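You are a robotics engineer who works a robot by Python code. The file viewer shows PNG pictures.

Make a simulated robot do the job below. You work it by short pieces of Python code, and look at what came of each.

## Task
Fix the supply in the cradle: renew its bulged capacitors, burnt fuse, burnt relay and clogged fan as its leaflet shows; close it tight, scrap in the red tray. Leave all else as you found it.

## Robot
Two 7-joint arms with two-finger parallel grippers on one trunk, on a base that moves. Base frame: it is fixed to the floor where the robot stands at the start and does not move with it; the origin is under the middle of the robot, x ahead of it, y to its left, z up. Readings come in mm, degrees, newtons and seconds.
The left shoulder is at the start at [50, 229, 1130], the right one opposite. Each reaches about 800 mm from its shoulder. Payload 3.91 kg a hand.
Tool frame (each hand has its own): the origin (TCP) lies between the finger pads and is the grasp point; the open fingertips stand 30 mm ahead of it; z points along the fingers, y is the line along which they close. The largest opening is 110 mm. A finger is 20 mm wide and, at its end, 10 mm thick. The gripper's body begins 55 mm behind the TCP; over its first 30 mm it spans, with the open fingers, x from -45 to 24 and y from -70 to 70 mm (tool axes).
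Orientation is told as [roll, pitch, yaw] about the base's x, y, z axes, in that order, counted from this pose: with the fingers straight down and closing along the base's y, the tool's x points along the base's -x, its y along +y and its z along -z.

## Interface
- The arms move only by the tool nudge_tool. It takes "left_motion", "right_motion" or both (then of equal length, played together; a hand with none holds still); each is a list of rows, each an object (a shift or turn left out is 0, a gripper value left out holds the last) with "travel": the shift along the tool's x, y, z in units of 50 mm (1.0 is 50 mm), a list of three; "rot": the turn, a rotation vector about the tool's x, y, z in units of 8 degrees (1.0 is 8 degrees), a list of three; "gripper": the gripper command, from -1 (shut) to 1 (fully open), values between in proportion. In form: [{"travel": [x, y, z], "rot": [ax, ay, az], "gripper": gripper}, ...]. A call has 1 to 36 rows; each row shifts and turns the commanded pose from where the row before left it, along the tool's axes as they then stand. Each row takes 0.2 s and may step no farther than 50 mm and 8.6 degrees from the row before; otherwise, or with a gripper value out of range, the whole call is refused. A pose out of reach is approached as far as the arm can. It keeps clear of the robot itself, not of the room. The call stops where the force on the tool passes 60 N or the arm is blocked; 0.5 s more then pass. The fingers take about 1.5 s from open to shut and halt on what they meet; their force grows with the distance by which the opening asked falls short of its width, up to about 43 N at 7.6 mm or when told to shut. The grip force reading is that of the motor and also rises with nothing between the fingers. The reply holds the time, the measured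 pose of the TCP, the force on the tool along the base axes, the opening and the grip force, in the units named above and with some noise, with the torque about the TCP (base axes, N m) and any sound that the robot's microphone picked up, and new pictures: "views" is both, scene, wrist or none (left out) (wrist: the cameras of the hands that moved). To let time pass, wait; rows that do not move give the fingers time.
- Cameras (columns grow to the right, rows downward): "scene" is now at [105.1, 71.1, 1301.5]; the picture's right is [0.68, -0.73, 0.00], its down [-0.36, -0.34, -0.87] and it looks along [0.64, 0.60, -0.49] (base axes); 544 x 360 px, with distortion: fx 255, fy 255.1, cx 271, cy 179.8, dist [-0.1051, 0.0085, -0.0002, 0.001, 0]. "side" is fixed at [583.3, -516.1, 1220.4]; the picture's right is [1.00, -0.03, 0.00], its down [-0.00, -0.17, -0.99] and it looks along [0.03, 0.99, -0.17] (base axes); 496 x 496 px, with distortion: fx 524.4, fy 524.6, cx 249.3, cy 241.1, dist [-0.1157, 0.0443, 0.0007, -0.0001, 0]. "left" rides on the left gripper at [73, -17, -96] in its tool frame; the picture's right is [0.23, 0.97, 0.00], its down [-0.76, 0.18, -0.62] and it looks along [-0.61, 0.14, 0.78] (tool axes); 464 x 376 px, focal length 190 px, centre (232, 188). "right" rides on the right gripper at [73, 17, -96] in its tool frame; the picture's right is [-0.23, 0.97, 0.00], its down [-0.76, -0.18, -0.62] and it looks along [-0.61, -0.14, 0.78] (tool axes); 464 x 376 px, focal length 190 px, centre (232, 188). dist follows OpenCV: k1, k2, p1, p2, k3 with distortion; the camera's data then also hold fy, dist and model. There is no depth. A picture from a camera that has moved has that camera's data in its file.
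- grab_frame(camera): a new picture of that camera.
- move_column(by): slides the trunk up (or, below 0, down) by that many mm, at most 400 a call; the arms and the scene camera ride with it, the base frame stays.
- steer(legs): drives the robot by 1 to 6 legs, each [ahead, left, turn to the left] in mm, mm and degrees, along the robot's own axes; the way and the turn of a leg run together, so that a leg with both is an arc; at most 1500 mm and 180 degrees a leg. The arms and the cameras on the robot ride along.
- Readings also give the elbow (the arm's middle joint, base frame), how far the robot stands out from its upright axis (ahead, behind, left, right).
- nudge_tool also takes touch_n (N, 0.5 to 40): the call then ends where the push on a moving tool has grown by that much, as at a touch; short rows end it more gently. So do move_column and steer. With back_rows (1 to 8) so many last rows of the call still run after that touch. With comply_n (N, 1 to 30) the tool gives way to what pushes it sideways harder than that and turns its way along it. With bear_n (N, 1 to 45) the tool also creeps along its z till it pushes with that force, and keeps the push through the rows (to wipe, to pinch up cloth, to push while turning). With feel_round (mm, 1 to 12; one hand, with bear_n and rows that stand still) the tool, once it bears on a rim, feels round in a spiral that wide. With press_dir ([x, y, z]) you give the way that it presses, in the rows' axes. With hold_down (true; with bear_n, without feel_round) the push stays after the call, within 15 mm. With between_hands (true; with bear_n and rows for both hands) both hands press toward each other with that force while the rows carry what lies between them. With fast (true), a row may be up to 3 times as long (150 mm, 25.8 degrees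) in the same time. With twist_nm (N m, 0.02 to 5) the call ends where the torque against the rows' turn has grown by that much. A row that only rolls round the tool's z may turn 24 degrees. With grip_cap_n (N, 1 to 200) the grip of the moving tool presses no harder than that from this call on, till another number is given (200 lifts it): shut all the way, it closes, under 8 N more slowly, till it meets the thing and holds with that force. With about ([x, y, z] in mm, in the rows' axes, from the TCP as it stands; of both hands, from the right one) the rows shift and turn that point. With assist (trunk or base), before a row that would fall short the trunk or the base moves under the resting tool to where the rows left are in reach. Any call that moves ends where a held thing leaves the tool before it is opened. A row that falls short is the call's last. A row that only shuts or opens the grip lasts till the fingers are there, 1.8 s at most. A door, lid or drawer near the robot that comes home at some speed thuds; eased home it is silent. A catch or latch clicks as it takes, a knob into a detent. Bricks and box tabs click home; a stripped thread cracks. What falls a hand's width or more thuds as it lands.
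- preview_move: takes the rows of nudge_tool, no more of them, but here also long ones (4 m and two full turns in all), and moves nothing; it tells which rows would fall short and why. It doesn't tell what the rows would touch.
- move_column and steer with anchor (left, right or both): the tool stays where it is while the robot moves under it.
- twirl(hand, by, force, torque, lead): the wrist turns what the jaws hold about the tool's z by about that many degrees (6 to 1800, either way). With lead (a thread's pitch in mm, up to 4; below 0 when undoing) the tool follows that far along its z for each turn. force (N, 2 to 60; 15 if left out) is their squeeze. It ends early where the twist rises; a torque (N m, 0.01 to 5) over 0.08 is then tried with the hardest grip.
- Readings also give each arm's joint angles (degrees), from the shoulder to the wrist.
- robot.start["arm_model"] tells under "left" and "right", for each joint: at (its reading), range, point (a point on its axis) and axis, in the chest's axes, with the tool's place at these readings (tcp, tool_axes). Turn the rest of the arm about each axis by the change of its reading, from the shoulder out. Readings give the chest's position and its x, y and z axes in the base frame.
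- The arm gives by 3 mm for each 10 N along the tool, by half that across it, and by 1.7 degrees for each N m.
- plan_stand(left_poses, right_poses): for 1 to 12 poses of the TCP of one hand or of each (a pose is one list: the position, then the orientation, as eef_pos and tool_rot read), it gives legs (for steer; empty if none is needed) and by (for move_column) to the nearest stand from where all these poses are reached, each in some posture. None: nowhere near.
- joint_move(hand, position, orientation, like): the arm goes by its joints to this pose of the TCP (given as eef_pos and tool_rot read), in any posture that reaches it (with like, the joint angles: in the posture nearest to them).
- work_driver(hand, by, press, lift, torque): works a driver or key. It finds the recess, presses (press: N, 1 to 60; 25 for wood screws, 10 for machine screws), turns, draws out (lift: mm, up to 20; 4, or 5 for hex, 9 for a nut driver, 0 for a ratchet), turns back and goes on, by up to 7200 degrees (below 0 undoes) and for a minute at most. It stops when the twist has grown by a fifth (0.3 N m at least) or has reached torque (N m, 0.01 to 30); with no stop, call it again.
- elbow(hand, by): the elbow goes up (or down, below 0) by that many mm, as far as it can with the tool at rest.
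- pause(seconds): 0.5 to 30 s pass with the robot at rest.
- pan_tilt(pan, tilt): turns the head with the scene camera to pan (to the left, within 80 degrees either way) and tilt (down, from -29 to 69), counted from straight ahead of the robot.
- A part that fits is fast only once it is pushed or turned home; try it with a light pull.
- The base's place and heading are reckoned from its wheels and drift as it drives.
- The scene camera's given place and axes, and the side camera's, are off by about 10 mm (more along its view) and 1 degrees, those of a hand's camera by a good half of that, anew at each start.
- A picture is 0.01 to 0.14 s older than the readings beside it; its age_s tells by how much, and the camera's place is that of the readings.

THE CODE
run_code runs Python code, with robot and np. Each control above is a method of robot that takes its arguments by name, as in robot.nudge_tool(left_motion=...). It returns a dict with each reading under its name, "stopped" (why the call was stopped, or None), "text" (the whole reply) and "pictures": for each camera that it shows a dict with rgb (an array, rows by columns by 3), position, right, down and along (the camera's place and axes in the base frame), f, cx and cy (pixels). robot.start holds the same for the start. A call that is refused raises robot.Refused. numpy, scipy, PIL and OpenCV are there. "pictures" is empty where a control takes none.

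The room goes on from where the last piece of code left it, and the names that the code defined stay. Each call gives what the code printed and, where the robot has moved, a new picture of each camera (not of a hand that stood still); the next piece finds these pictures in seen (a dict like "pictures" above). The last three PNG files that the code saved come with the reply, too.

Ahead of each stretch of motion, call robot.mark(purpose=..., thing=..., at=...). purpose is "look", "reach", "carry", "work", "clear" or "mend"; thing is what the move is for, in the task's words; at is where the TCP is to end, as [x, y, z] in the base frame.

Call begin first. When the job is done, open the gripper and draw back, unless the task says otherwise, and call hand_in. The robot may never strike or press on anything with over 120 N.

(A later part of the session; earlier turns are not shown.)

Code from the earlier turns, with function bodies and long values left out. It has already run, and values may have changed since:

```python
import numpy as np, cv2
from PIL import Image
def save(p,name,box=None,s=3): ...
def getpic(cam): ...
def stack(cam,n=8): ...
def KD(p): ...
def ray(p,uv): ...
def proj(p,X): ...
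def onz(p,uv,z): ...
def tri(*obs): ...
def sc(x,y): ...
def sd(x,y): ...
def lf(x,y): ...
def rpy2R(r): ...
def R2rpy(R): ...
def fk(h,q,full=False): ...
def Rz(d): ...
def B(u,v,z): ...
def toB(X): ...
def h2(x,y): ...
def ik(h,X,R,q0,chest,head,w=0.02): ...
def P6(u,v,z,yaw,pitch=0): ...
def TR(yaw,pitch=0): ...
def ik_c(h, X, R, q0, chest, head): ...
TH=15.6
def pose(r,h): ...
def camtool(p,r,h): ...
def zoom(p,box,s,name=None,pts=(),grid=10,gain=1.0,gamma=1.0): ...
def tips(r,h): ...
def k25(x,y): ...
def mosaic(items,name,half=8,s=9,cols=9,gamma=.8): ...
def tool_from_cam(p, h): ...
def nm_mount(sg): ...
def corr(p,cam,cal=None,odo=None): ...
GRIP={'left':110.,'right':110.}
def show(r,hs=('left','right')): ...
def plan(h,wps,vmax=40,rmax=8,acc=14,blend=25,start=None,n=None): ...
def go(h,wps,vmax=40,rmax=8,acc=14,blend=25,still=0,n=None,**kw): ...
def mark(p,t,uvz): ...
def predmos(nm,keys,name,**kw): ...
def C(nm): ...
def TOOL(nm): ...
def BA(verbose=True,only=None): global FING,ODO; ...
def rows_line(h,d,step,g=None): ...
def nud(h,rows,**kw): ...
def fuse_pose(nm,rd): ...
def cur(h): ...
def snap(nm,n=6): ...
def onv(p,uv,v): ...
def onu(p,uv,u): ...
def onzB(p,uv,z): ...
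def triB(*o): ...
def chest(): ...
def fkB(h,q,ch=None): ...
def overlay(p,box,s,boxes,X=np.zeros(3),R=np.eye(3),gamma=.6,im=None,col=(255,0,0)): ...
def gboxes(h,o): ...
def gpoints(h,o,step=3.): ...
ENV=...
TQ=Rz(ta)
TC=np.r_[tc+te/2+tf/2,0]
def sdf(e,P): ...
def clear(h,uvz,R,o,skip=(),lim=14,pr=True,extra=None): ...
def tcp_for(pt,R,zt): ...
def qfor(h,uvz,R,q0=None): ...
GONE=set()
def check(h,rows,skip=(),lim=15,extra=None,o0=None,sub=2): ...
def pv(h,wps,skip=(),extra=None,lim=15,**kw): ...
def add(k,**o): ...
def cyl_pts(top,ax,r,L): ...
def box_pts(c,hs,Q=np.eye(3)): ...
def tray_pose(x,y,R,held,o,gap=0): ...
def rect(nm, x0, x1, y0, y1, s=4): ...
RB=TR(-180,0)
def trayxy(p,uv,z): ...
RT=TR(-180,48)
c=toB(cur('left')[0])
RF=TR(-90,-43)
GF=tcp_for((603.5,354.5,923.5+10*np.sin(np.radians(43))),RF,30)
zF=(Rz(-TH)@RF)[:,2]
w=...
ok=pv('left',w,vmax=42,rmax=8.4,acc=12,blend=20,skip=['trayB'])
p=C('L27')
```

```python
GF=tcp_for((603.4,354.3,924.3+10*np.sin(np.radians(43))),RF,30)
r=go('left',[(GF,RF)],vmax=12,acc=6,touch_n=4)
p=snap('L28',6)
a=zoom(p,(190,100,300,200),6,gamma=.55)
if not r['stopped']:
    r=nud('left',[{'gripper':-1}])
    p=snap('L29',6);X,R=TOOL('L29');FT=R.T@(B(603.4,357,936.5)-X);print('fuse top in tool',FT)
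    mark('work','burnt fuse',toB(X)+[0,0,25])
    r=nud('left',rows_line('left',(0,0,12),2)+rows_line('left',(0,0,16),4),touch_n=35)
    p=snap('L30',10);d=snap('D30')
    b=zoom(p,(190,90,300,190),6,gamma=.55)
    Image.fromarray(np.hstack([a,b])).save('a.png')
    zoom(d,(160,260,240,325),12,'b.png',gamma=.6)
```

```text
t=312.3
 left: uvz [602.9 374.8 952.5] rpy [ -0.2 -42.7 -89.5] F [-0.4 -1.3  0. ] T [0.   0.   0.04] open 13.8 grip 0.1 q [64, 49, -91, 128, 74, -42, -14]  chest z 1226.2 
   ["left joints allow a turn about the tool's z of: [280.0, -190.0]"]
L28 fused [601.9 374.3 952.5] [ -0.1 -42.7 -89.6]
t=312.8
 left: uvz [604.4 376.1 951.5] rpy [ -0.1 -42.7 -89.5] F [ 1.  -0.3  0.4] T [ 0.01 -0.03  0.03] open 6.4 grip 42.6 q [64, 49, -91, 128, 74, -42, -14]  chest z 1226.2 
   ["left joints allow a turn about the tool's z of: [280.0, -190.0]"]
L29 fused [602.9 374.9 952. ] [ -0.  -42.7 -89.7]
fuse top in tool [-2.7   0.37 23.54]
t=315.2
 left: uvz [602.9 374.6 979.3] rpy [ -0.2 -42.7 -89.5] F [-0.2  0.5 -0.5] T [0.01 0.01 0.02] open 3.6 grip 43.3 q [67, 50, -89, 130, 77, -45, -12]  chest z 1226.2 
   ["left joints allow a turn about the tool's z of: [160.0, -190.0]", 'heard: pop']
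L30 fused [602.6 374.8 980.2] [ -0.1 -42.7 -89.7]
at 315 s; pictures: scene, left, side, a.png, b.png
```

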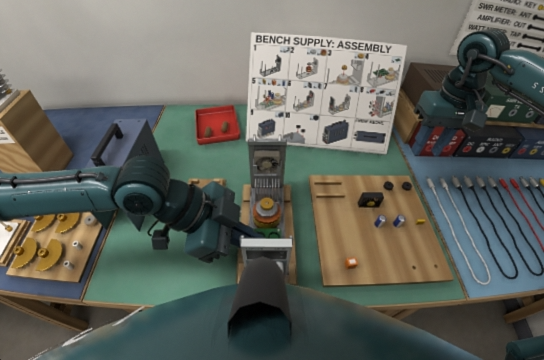

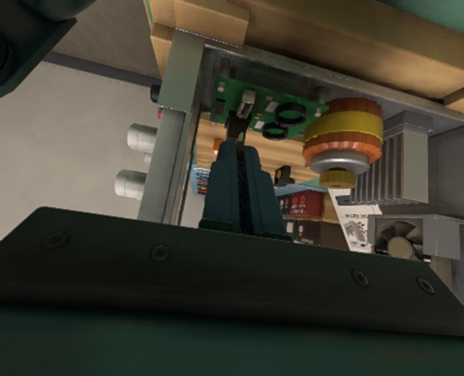

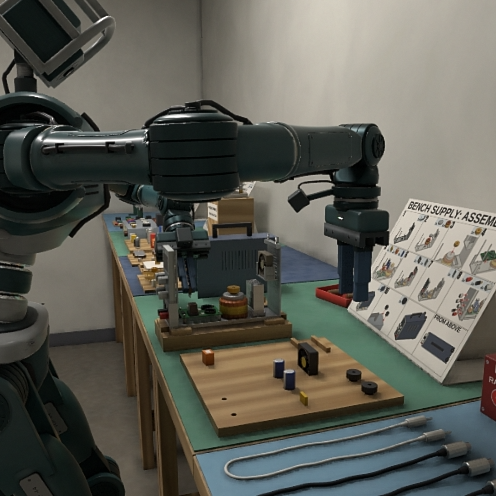

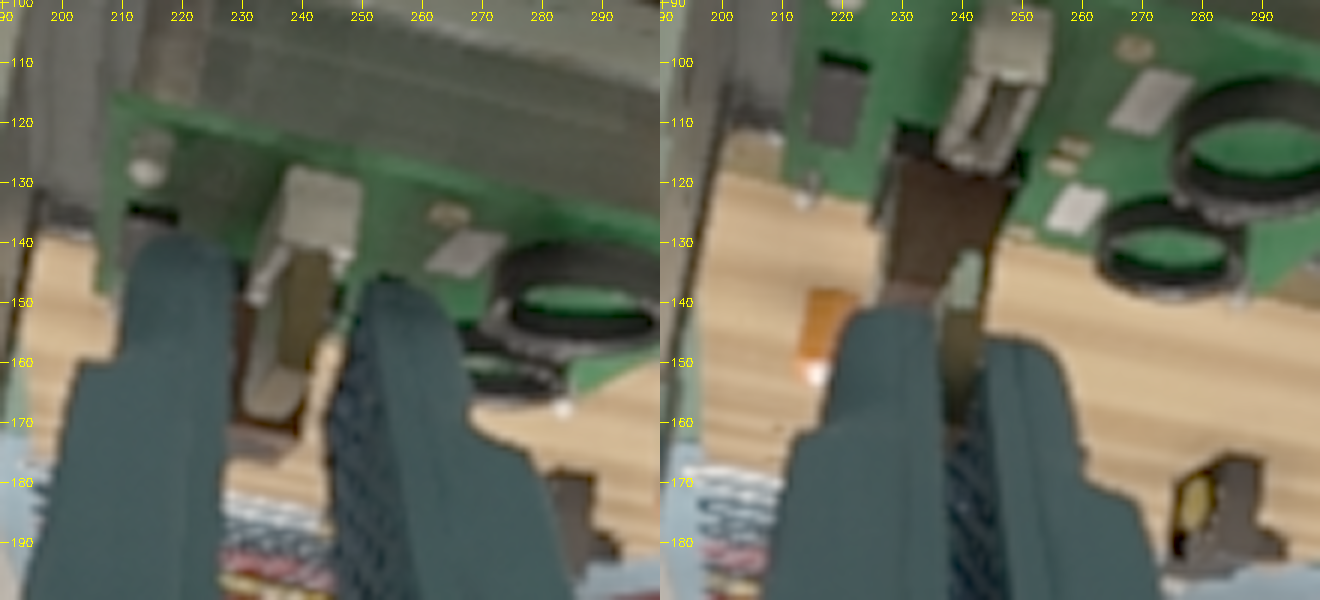

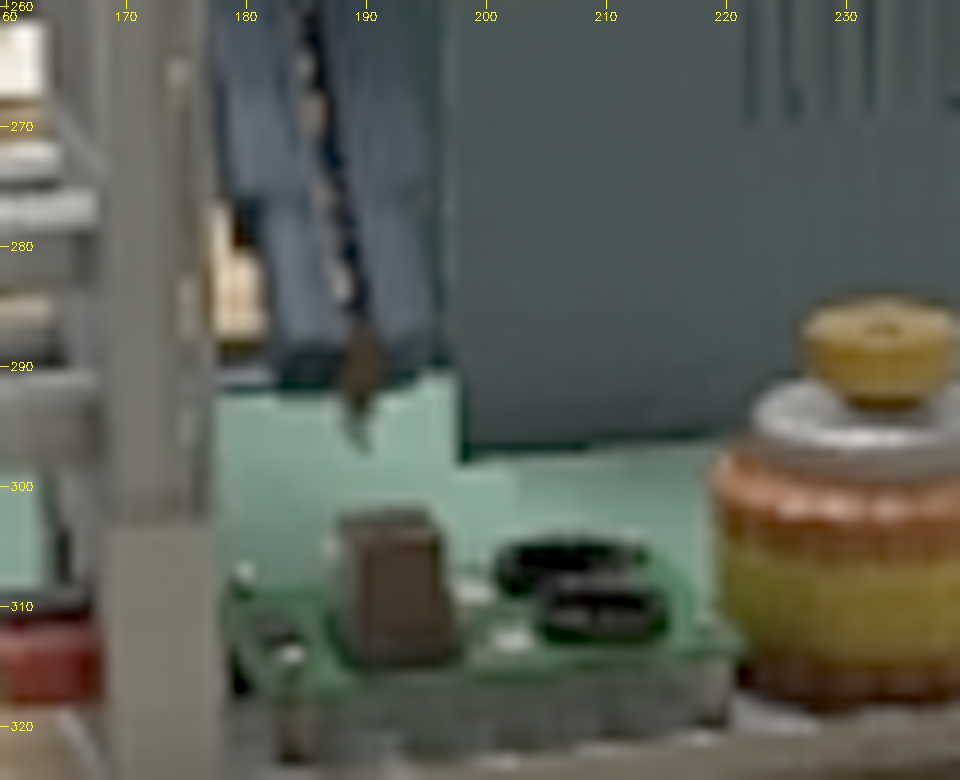

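```python
GONE.add('fuse');GRIP['left']=0
s=snap('S30',8)
zoom(s,(185,100,250,150),12,'a.png',gamma=.7,grid=5)
for uv in[(209.5,128.5),(208.7,135),(226.7,125),(225,132)]: print(trayxy(s,uv,871),end=' ')
Rb=Rz(-TH)@cur('left')[1]
HELD=np.vstack([box_pts(FT+Rb.T@[0,0,-7],(2.5,9.3,7),Rb.T),box_pts(FT+Rb.T@[0,0,-18],(1.5,7.5,4),Rb.T)])
def tray_cyl(nm,a,b):
    a=TC+TQ@[a[0],a[1],872];b=TC+TQ@[b[0],b[1],872];d=b-a
    ENV[nm]=('o',Rz(np.degrees(np.arctan2(d[1],d[0]))),(a+b)/2,np.array([20,8.5,8]))
tray_cyl('scrap1',(-4,-29),(-44,-19));tray_cyl('scrap2',trayxy(s,(209.5,128.5),871),trayxy(s,(208.7,135),871))
RT=TR(-180,48)
for xy in[(-45,2),(-35,2),(-20,0),(-10,0),(-50,-42)]:
    T3=tray_pose(*xy,RT,HELD,4,gap=5);print(xy,T3.round(0),end=' ');clear('left',T3,RT,11,extra=HELD,lim=8)
```

```text
[-21.  23.] [-52.  27.] [-15. -32.] [-49. -23.] (-45, 2) [995. 500. 895.] {'scrap2': (-1.7, 'tip'), 'scrap1': (1.9, 'tip'), 'trayN': (2.3, 'finger'), 'trayB': (5.0, 'tip')}
(-35, 2) [1005.  502.  895.] {'scrap2': (-3.2, 'tip'), 'scrap1': (-1.7, 'tip'), 'trayB': (5.0, 'tip')}
(-20, 0) [1020.  503.  895.] {'scrap2': (-3.1, 'tip'), 'scrap1': (-0.3, 'tip'), 'trayB': (5.0, 'tip')}
(-10, 0) [1029.  506.  895.] {'scrap2': (-4.4, 'tip'), 'scrap1': (2.1, 'tip'), 'trayB': (5.0, 'tip')}
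(-50, -42) [1000.  456.  895.] {'scrap1': (-0.6, 'tip'), 'trayR': (-0.5, 'tip'), 'trayN': (0.3, 'tip'), 'trayB': (5.0, 'tip')}
at 315 s; pictures: a.png
```

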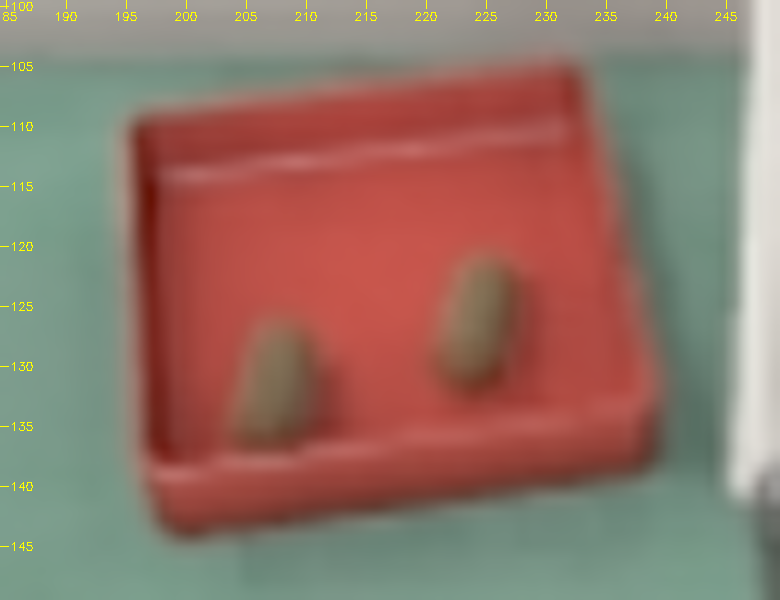

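```python
tray_cyl('scrap2',trayxy(s,(208.3,127.5),872),trayxy(s,(206.7,135),872))
T3=tray_pose(-42,4,RT,HELD,4,gap=8);clear('left',T3,RT,10,extra=HELD,lim=8)
c=toB(cur('left')[0])
w=[(c+[8,55,30],TR(-92,-40)),((720,485,1035),TR(-125,-5)),((870,510,1000),TR(-170,32)),(T3+[-20,0,45],RT),(T3,RT)]
ok=pv('left',w,extra=HELD,vmax=42,rmax=8.4,acc=10,blend=20)
if ok:
    mark('carry','burnt fuse',T3)
    go('left',w,vmax=42,rmax=8.4,acc=10,blend=20)
    mark('clear','burnt fuse',T3+[-12,0,30])
    nud('left',[{'gripper':11/55-1},{}])
    p=snap('L31',4);save(p,'a.png',(150,0,400,230),4)
```

```text
{'scrap1': (1.8, 'tip'), 'scrap2': (2.1, 'tip'), 'trayN': (6.0, 'finger'), 'trayB': (8.0, 'tip')}
22 rows: every row is in reach
clearance {'scrap1': (2.9, 'tip', 21), 'scrap2': (5.3, 'tip', 21), 'trayN': (6.4, 'finger', 21), 'trayB': (8.0, 'tip', 21), 'rodL': (9.8, 'motor', 0), 'table': (11.5, 'tip', 21), 'panel': (14.0, 'motor', 0)}
t=319.9
 left: uvz [997.2 502.1 898.8] rpy [ -0.2  47.9 179.8] F [-0.2  1.1 -0.6] T [ 0.01 -0.07 -0.01] open 3.6 grip 43.0 q [76, 19, -103, 56, 40, -37, -110]  chest z 1218.3 
   ["left joints allow a turn about the tool's z of: [90.0, -360.0]"]
t=320.7
 left: uvz [997.  502.2 898.8] rpy [ -0.1  47.9 179.8] F [-0.2 -0.1 -0.8] T [ 0.04 -0.01 -0.01] open 10.6 grip 0.1 q [76, 19, -103, 56, 40, -37, -110]  chest z 1218.2 
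   ["left joints allow a turn about the tool's z of: [90.0, -360.0]"]
L31 fused [996.8 502.1 898.6] [ -0.2  47.9 179.6]
at 321 s; pictures: scene, left, side, a.png
```

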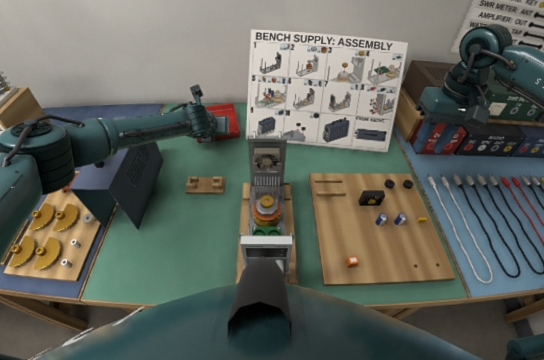

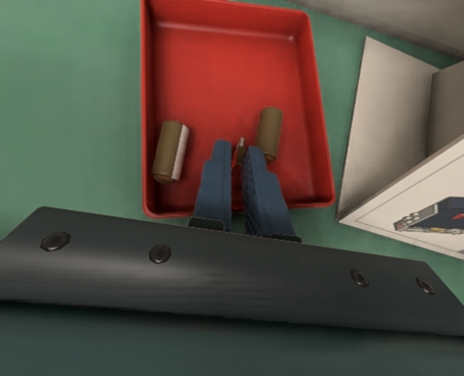

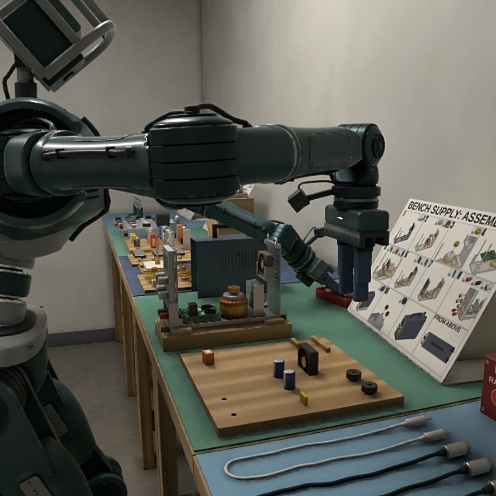

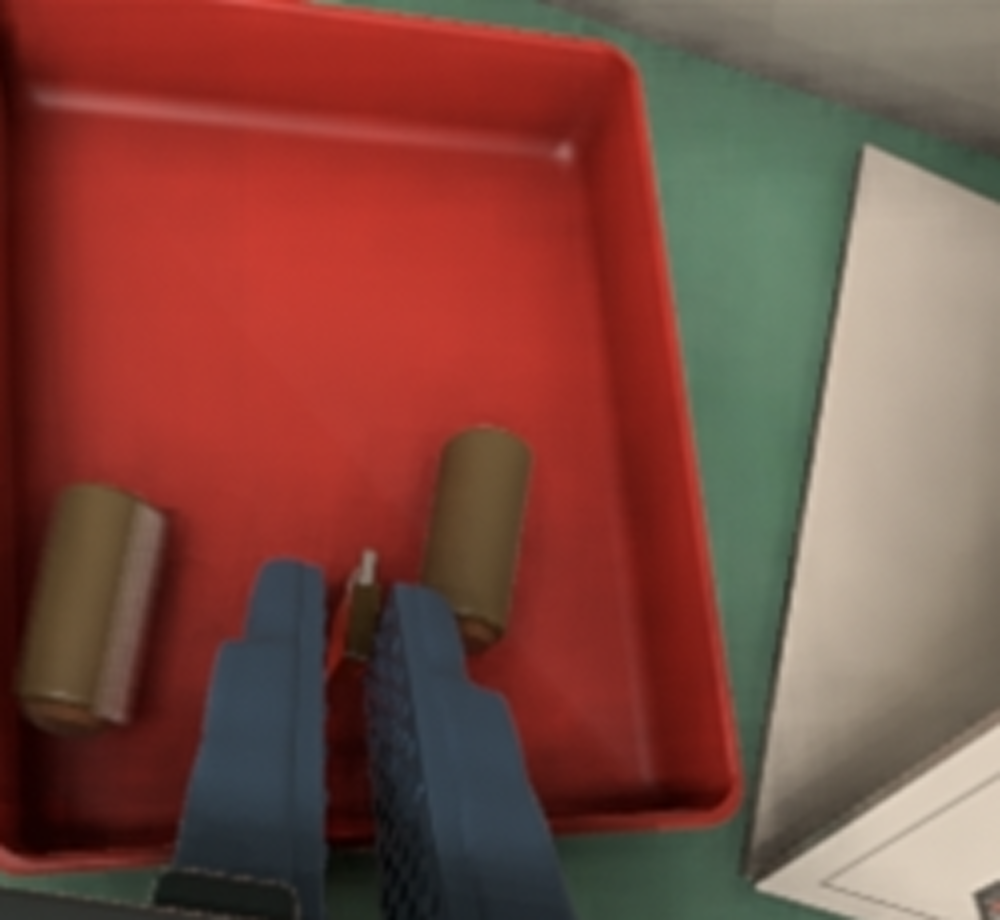

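```python
del ENV['scrap1'],ENV['scrap2']
c=toB(cur('left')[0])
RR=TR(-180,-15);GRl=tcp_for((604.8,330.3,923.5+10*np.sin(np.radians(15))),RR,30)
w=[(c+[-14,0,30],RT),((820,505,1020),TR(-180,25),22),((660,470,1030),TR(-180,-8),29),((614,370,1012),RR),(GRl+[0,0,32],RR)]
ok=pv('left',w,vmax=42,rmax=8.4,acc=12,blend=20,skip=['trayB'])
if ok:
    mark('reach','burnt relay',GRl)
    go('left',w,vmax=42,rmax=8.4,acc=12,blend=20)
    p=snap('L32',10);d=snap('D32')
    save(p,'a.png',None,2.5)
    RBx=[B(u,v,939) for u in(597.3,612.3) for v in(320.3,340.3)]
    zoom(p,(170,80,310,190),9,'b.png',pts=proj(p,RBx+[B(639.2,358.5,920),B(639.2,329.6,920)]),gamma=.6)
    zoom(d,(160,215,290,330),8,'c.png',gamma=.6)
```

```text
16 rows: every row is in reach
clearance {'rodR': (10.7, 'motor', 15), 'trayN': (11.6, 'tip', 0)}
t=325.1
 left: uvz [613.8 330.  986.6] rpy [   0.3  -14.8 -179.8] F [ 1.1 -0.2  0.1] T [ 0.02 -0.05 -0.03] open 29.4 grip 0.1 q [87, 14, -97, 104, 101, -83, -92]  chest z 1222.9 
   ["left joints allow a turn about the tool's z of: [80.0, -300.0]"]
L32 fused [612.8 330.3 986.3] [   0.3  -14.9 -179.9]
at 325 s; pictures: scene, left, side, a.png, b.png, c.png
```

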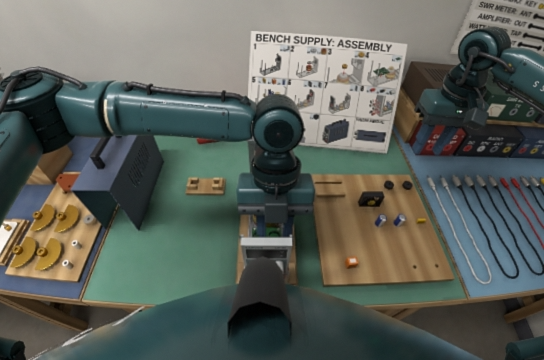

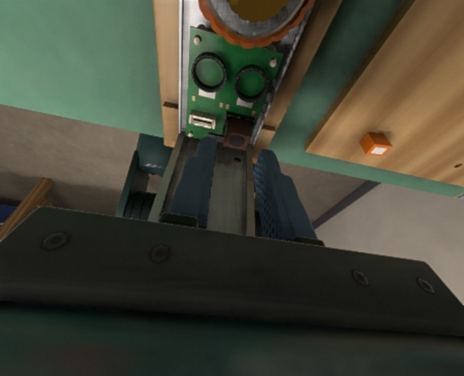

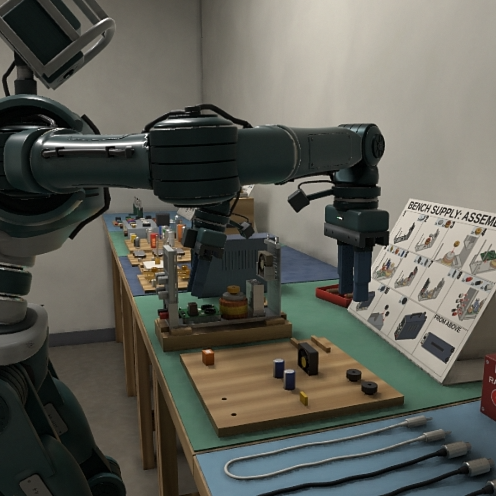

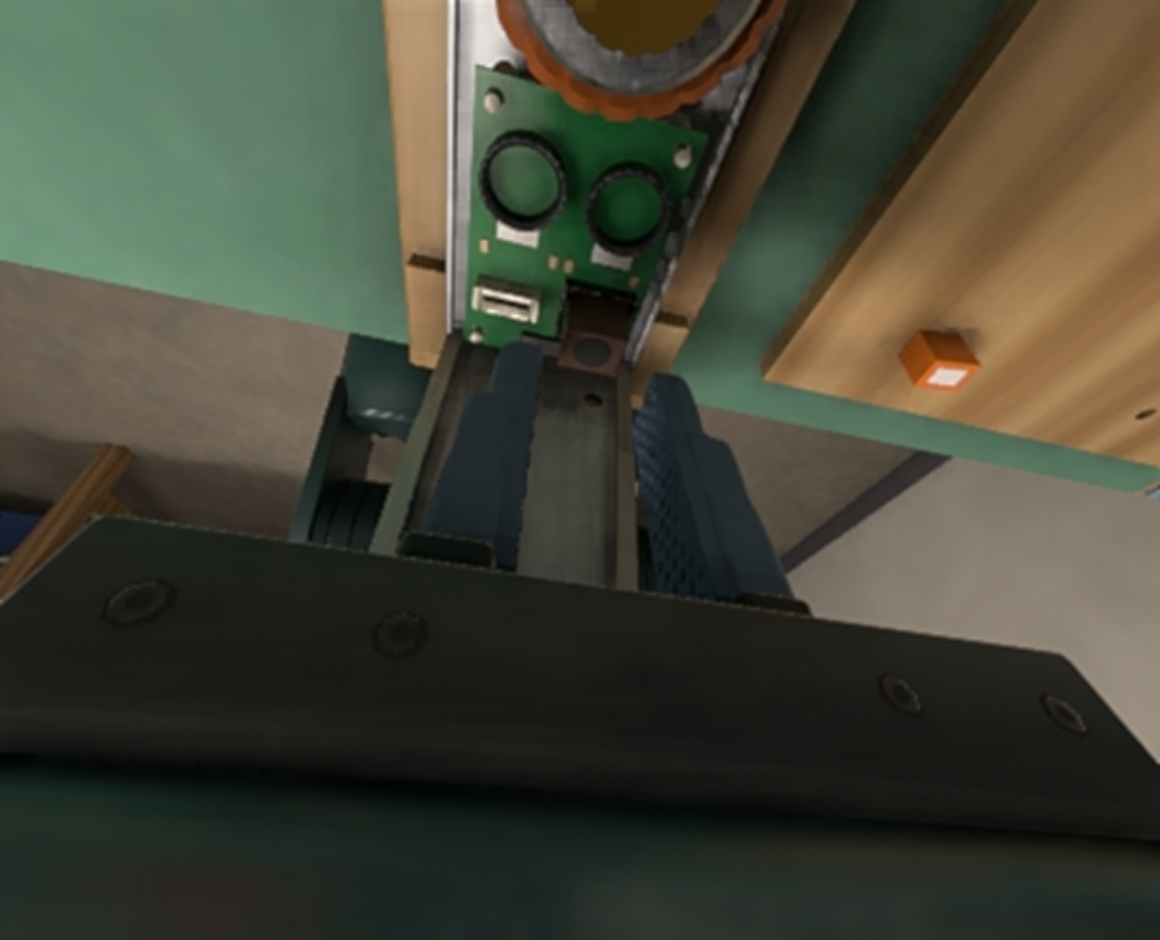

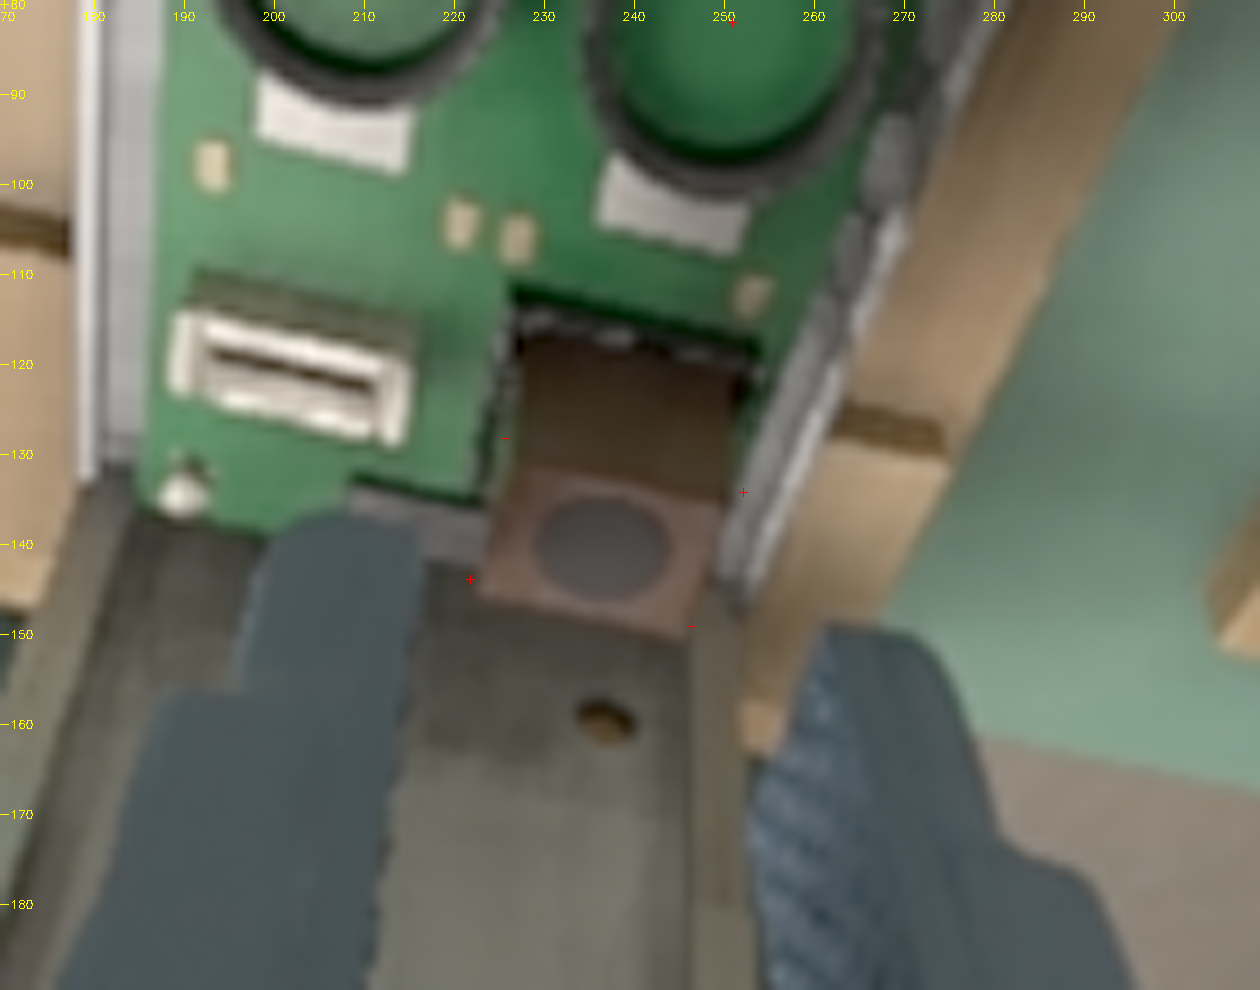

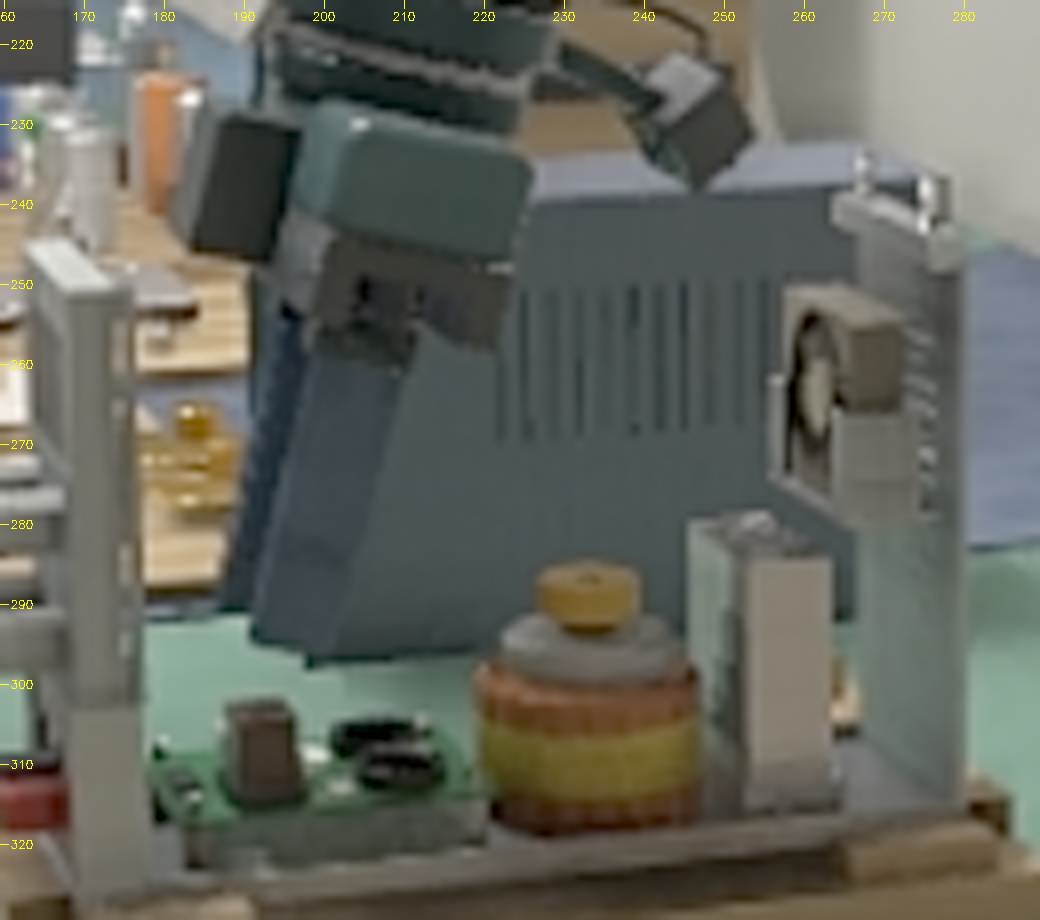

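```python
add('orelay',L32=(236.5,140.5),L23=(226,167.3),D16=(193.2,303))
X,e=triB(('L32',(236.5,140.5)),('L23',(226,167.3)),('D16',(193.2,303)));print(X,e)
GRl=tcp_for((604,330,924+10*np.sin(np.radians(15))),RR,30)
r=go('left',[(GRl,RR,27)],vmax=12,acc=6,touch_n=4)
if not r['stopped']:
    r=nud('left',[{'gripper':-1}])
    p=snap('L33',6);Xt,R=TOOL('L33');RTOP=R.T@(B(*X)-Xt);print('relay top in tool',RTOP)
    mark('work','burnt relay',toB(Xt)+[0,0,30])
    r=nud('left',rows_line('left',(0,0,10),2)+rows_line('left',(0,0,25),5),touch_n=35)
    p=snap('L34',12);d=snap('D34')
    zoom(p,(170,40,310,190),8,'a.png',gamma=.5)
    zoom(d,(160,260,240,325),12,'b.png',gamma=.6)
```

```text
[604.3 329.7 938.4] [1.0, 0.1, 0.9]
t=326.7
 left: uvz [613.1 329.5 955.2] rpy [  -0.2  -14.7 -179.8] F [ 0.2 -0.4  0.2] T [ 0.02 -0.02 -0.03] open 27.9 grip 0.1 q [84, 13, -99, 102, 97, -82, -92]  chest z 1222.9 
   ["left joints allow a turn about the tool's z of: [80.0, -270.0]"]
t=327.2
 left: uvz [613.  329.3 955.1] rpy [  -0.2  -14.7 -179.8] F [-0.1 -2.3  0.1] T [-0.02  0.04  0.01] open 17.5 grip 43.3 q [84, 13, -99, 102, 97, -81, -92]  chest z 1222.9 
   ["left joints allow a turn about the tool's z of: [80.0, -270.0]"]
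L33 fused [612.4 328.4 955.4] [  -0.2  -14.8 -179.8]
relay top in tool [-3.52 -1.22 18.5 ]
t=329.6
 left: uvz [615.4 329.6 991.3] rpy [  -0.2  -14.7 -179.8] F [ 0.6 -0.6  0.5] T [-0.01 -0.02 -0.01] open 17.5 grip 43.3 q [87, 14, -96, 103, 101, -85, -91]  chest z 1222.9 
   ["left joints allow a turn about the tool's z of: [80.0, -300.0]", 'heard: pop']
L34 fused [614.9 329.2 990.2] [  -0.2  -14.8 -179.8]
at 330 s; pictures: scene, left, side, a.png, b.png
```

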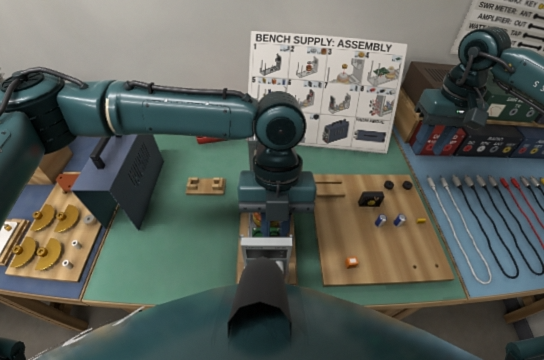

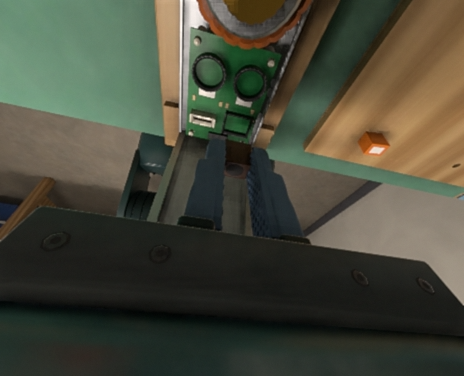

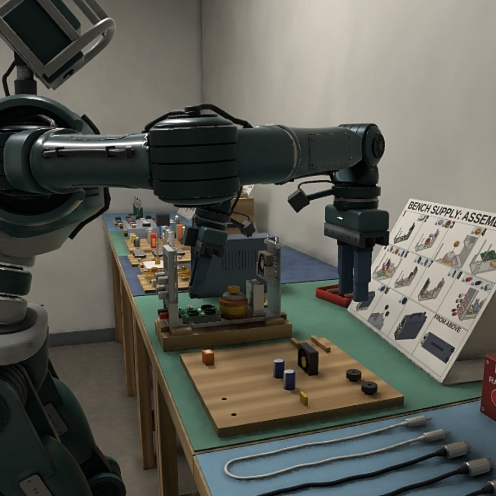

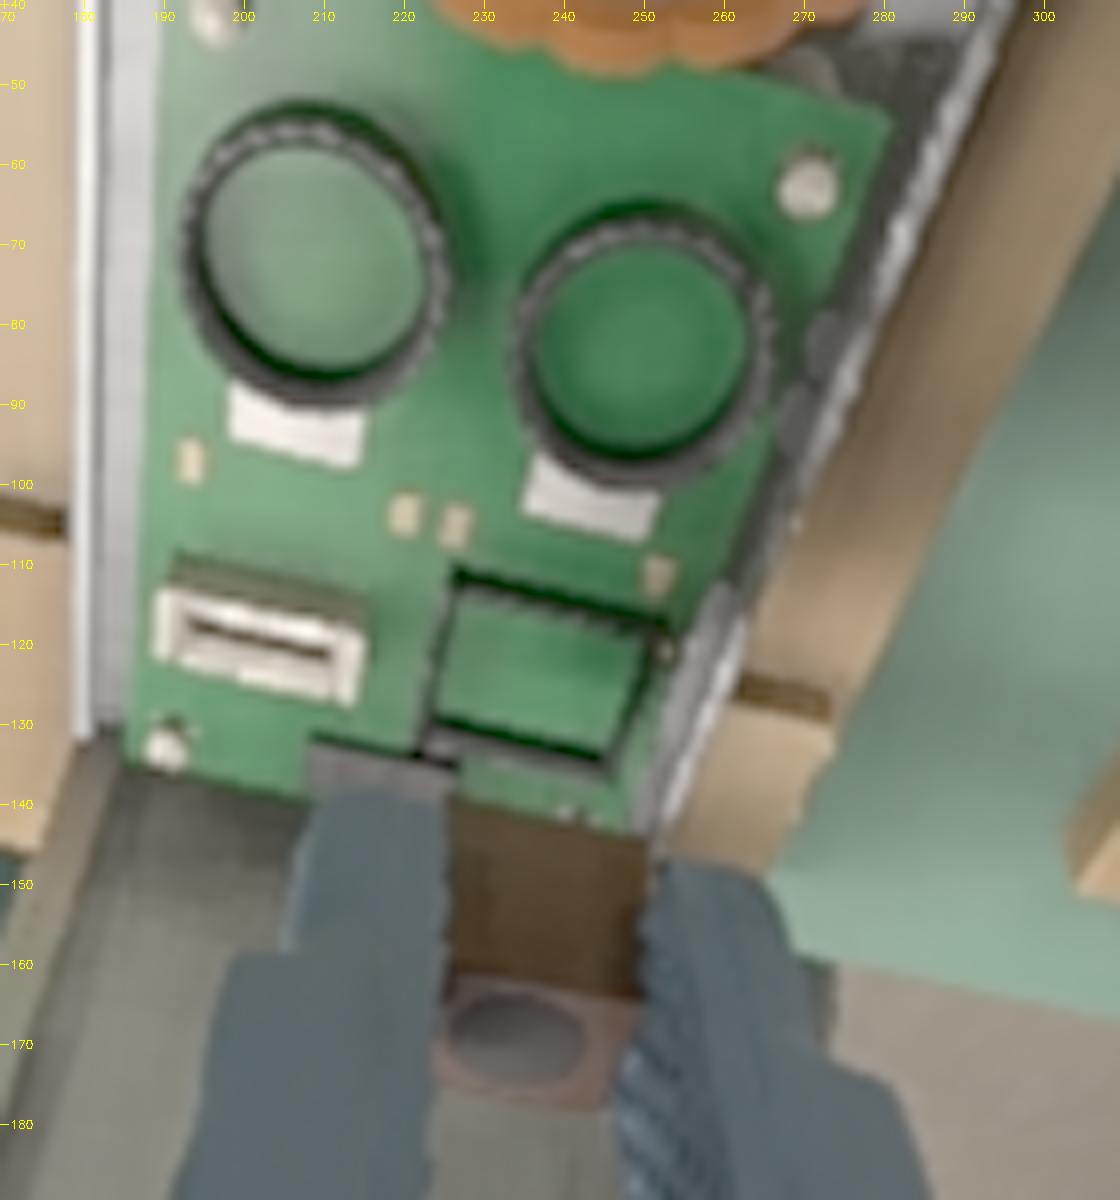

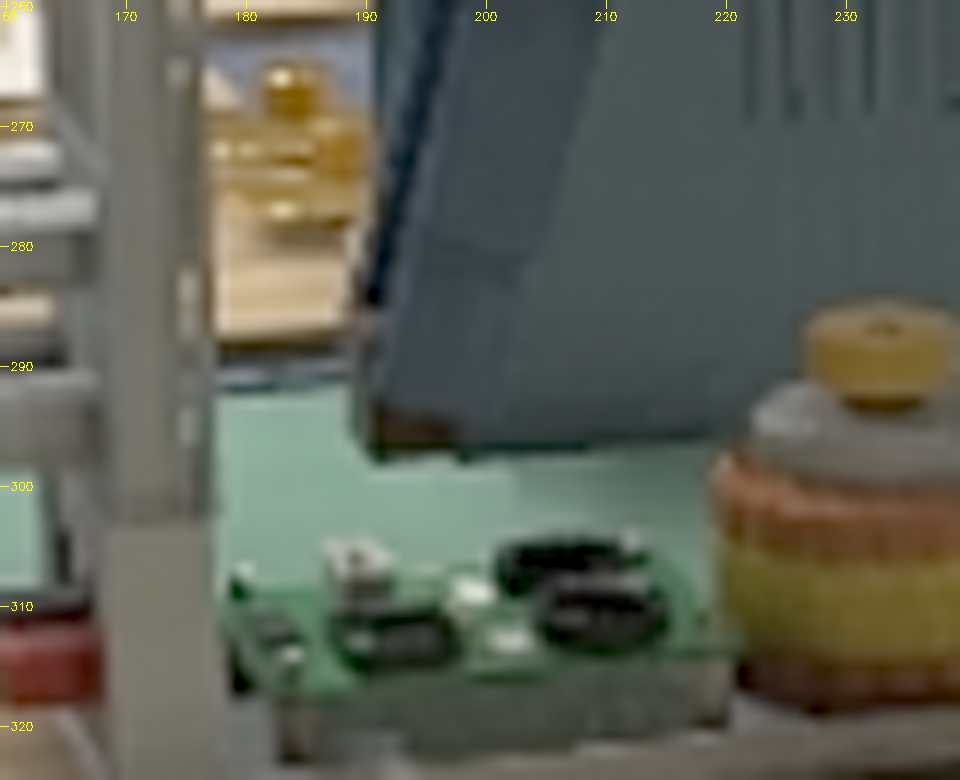

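```python
GONE.add('relay');GRIP['left']=0
Rb=Rz(-TH)@cur('left')[1]
HELD=box_pts(RTOP+Rb.T@[0,0,-12],(7.7,9.7,12),Rb.T)
p=C('L31');k4=lambda x,y:(150+(x+.5)/4-.5,(y+.5)/4-.5)
a,b=trayxy(p,k4(112,495),872),trayxy(p,k4(65,720),872);print(a,b);tray_cyl('scrap2',a,b)
a,b=trayxy(p,k4(485,440),872),trayxy(p,k4(468,635),872);print(a,b);tray_cyl('scrap1',a,b)
a,b=trayxy(p,k4(370,552),872),trayxy(p,k4(355,655),872);print(a,b)
ENV['scrap3']=('o',TQ,TC+TQ@[*(a+b)/2,873],np.array([12,4,9]))
RT=TR(-180,50)
for xy in[(-48,14),(-30,14),(-5,12),(5,-30),(15,-25)]:
    T4=tray_pose(*xy,RT,HELD,18,gap=7);print(xy,T4.round(0),qfor('left',T4,RT,[76,19,-103,56,40,-37,-110])[:2],end=' ');clear('left',T4,RT,25,extra=HELD,lim=8)
```

```text
[-15.  43.] [-56.  53.]
[ -4. -29.] [-43. -21.]
[-27.  -4.] [-46.   1.]
(-48, 14) [989. 511. 901.] (array([  67.,   23.,  -87.,   60.,   28.,  -42., -114.]), np.float64(0.0)) {'scrap3': (0.4, 'held'), 'trayN': (4.0, 'tip'), 'scrap2': (4.7, 'tip'), 'trayB': (7.0, 'held')}
(-30, 14) [1006.  515.  901.] (array([  68.,   20.,  -88.,   53.,   32.,  -38., -118.]), np.float64(0.0)) {'scrap3': (-3.2, 'tip'), 'scrap2': (0.4, 'tip'), 'scrap1': (5.7, 'tip'), 'trayB': (7.0, 'held')}
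(-5, 12) [1031.  519.  901.] (array([  70.,   15.,  -90.,   40.,   40.,  -32., -125.]), np.float64(0.0)) {'scrap3': (-0.2, 'tip'), 'scrap2': (2.8, 'tip'), 'trayB': (7.0, 'held')}
(5, -30) [1050.  480.  901.] (array([  70.,   -0.,  -86.,   17.,   48.,  -27., -139.]), np.float64(0.1)) {'scrap1': (-0.8, 'held'), 'trayR': (5.9, 'tip'), 'trayB': (7.0, 'held')}
(15, -25) [1059.  487.  901.] (array([  70.,   -4.,  -84.,    8.,   55.,  -24., -149.]), np.float64(4.5)) {'scrap1': (2.3, 'tip'), 'trayB': (7.0, 'held')}
at 330 s; pictures: none, as the robot has not moved
```

```python
T4=tray_pose(-46,20,RT,HELD,18,gap=10);clear('left',T4,RT,25,extra=HELD,lim=8)
c=toB(cur('left')[0])
w=[(c+[3,30,14],RR),((655,470,1020),TR(-180,-8)),((830,515,1000),TR(-180,28)),(T4+[-20,0,45],RT),(T4,RT)]
ok=pv('left',w,extra=HELD,vmax=42,rmax=8.4,acc=10,blend=20)
if ok:
    mark('carry','burnt relay',T4)
    go('left',w,vmax=42,rmax=8.4,acc=10,blend=20)
    mark('clear','burnt relay',T4+[-12,0,30])
    nud('left',[{'gripper':26/55-1},{}])
    p=snap('L35',4);save(p,'a.png',(150,0,400,230),4)
```

```text
{'scrap2': (-1.6, 'tip'), 'scrap3': (3.2, 'tip'), 'trayN': (7.6, 'tip')}
16 rows: every row is in reach
clearance {'scrap2': (2.2, 'tip', 15), 'scrap3': (3.1, 'tip', 15), 'trayN': (8.1, 'tip', 15), 'trayB': (10.0, 'held', 15), 'table': (13.5, 'held', 15), 'trayL': (14.4, 'finger', 15)}
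t=333.2
 left: uvz [985.8 515.4 907.8] rpy [ -0.2  50.1 180. ] F [-5.6 -0.4  9.3] T [ 0.2  -0.03  0.08] open 17.5 grip 43.1 q [76, 25, -101, 64, 33, -40, -106]  chest z 1211.5 
   ["left joints allow a turn about the tool's z of: [100.0, -350.0]"]
t=334.4
 left: uvz [987.4 515.1 907.4] rpy [ -0.6  50.4 179.7] F [-1.7  0.5  3.3] T [ 0.06 -0.03 -0.01] open 25.5 grip 0.0 q [76, 25, -101, 64, 32, -40, -106]  chest z 1211.7 
   ["left joints allow a turn about the tool's z of: [100.0, -350.0]"]
L35 fused [986.3 514.8 907.3] [ -0.6  50.5 179.6]
at 334 s; pictures: scene, left, side, a.png
```

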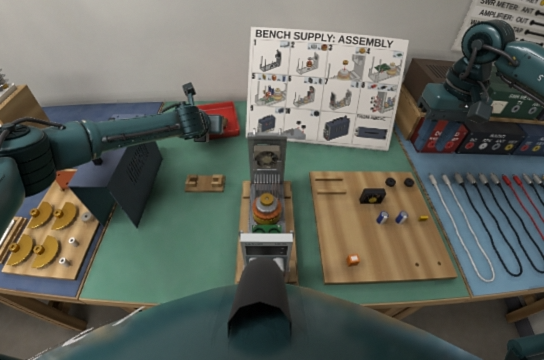

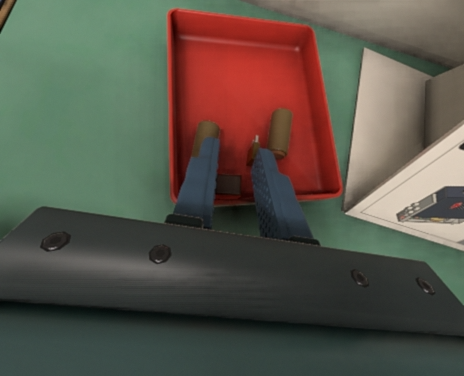

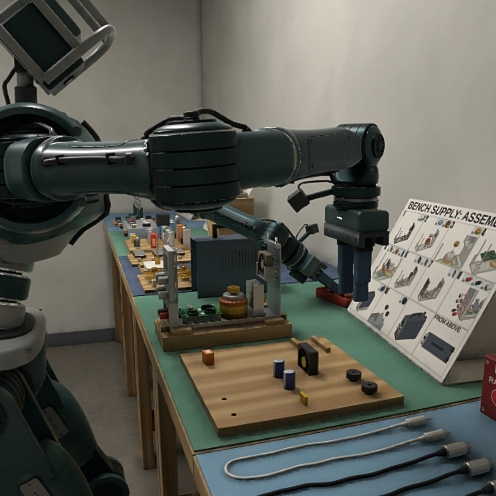

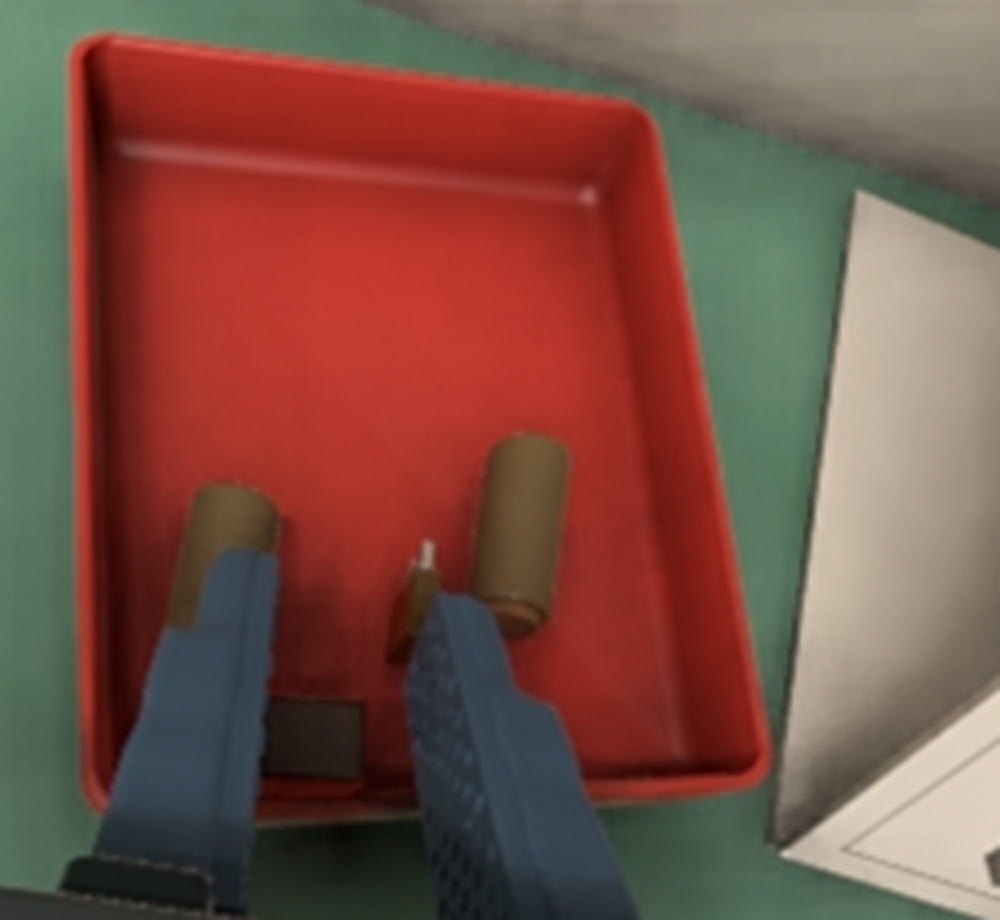

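```python
for k in('scrap1','scrap2','scrap3'): del ENV[k]
c=toB(cur('left')[0])
GFan=np.array([755.5,343.9,1038.])
w=[(c+[-14,0,35],RT),((860,490,1040),TR(-180,28),45),((760,410,1100),TR(-180,3),62),((753,344,1095),RB),(GFan+[0,0,32],RB)]
ok=pv('left',w,vmax=42,rmax=8.4,acc=12,blend=20,skip=['trayB'])
if ok:
    mark('reach','clogged fan',GFan)
    go('left',w,vmax=42,rmax=8.4,acc=12,blend=20)
    p=snap('L36',10);d=snap('D36');s=snap('S36')
    FBx=[B(u,v,1026.4) for u in(754,769) for v in(319.5,368.3)]+[B(776,319.8,1062.5),B(775.7,368,1062.5)]
    zoom(p,(160,70,320,200),8,'a.png',pts=proj(p,FBx),gamma=.6)
    a=zoom(d,(235,195,300,295),8,pts=proj(d,FBx),gamma=.6);b=zoom(s,(220,90,310,190),8,pts=proj(s,FBx),gamma=.6)
    Image.fromarray(np.hstack([a,b])).save('b.png')
clear('left',GFan,RB,62)
```

```text
13 rows: every row is in reach
clearance {'studL': (1.2, 'tip', 9), 'flange': (5.5, 'tip', 12), 'studR': (8.5, 'tip', 10), 'rear': (10.9, 'tip', 8), 'trayN': (13.5, 'tip', 0)}
t=337.6
 left: uvz [ 756.5  349.1 1068.3] rpy [  0.7  -1.  179.9] F [ 0.8 -0.3  0.3] T [0.01 0.03 0.01] open 62.3 grip 0.0 q [97, 14, -90, 84, 97, -92, -109]  chest z 1209.1 
   ["left joints allow a turn about the tool's z of: [60.0, -310.0]"]
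L36 fused [ 756.2  348.8 1069.1] [  0.7  -1.  179.9]
{'pocket': (4.3, 'tip'), 'flange': (5.2, 'finger'), 'fan': (5.7, 'tip'), 'studL': (9.5, 'finger'), 'studR': (9.6, 'finger'), 'rear': (13.2, 'finger')}
at 338 s; pictures: scene, left, side, a.png, b.png
```

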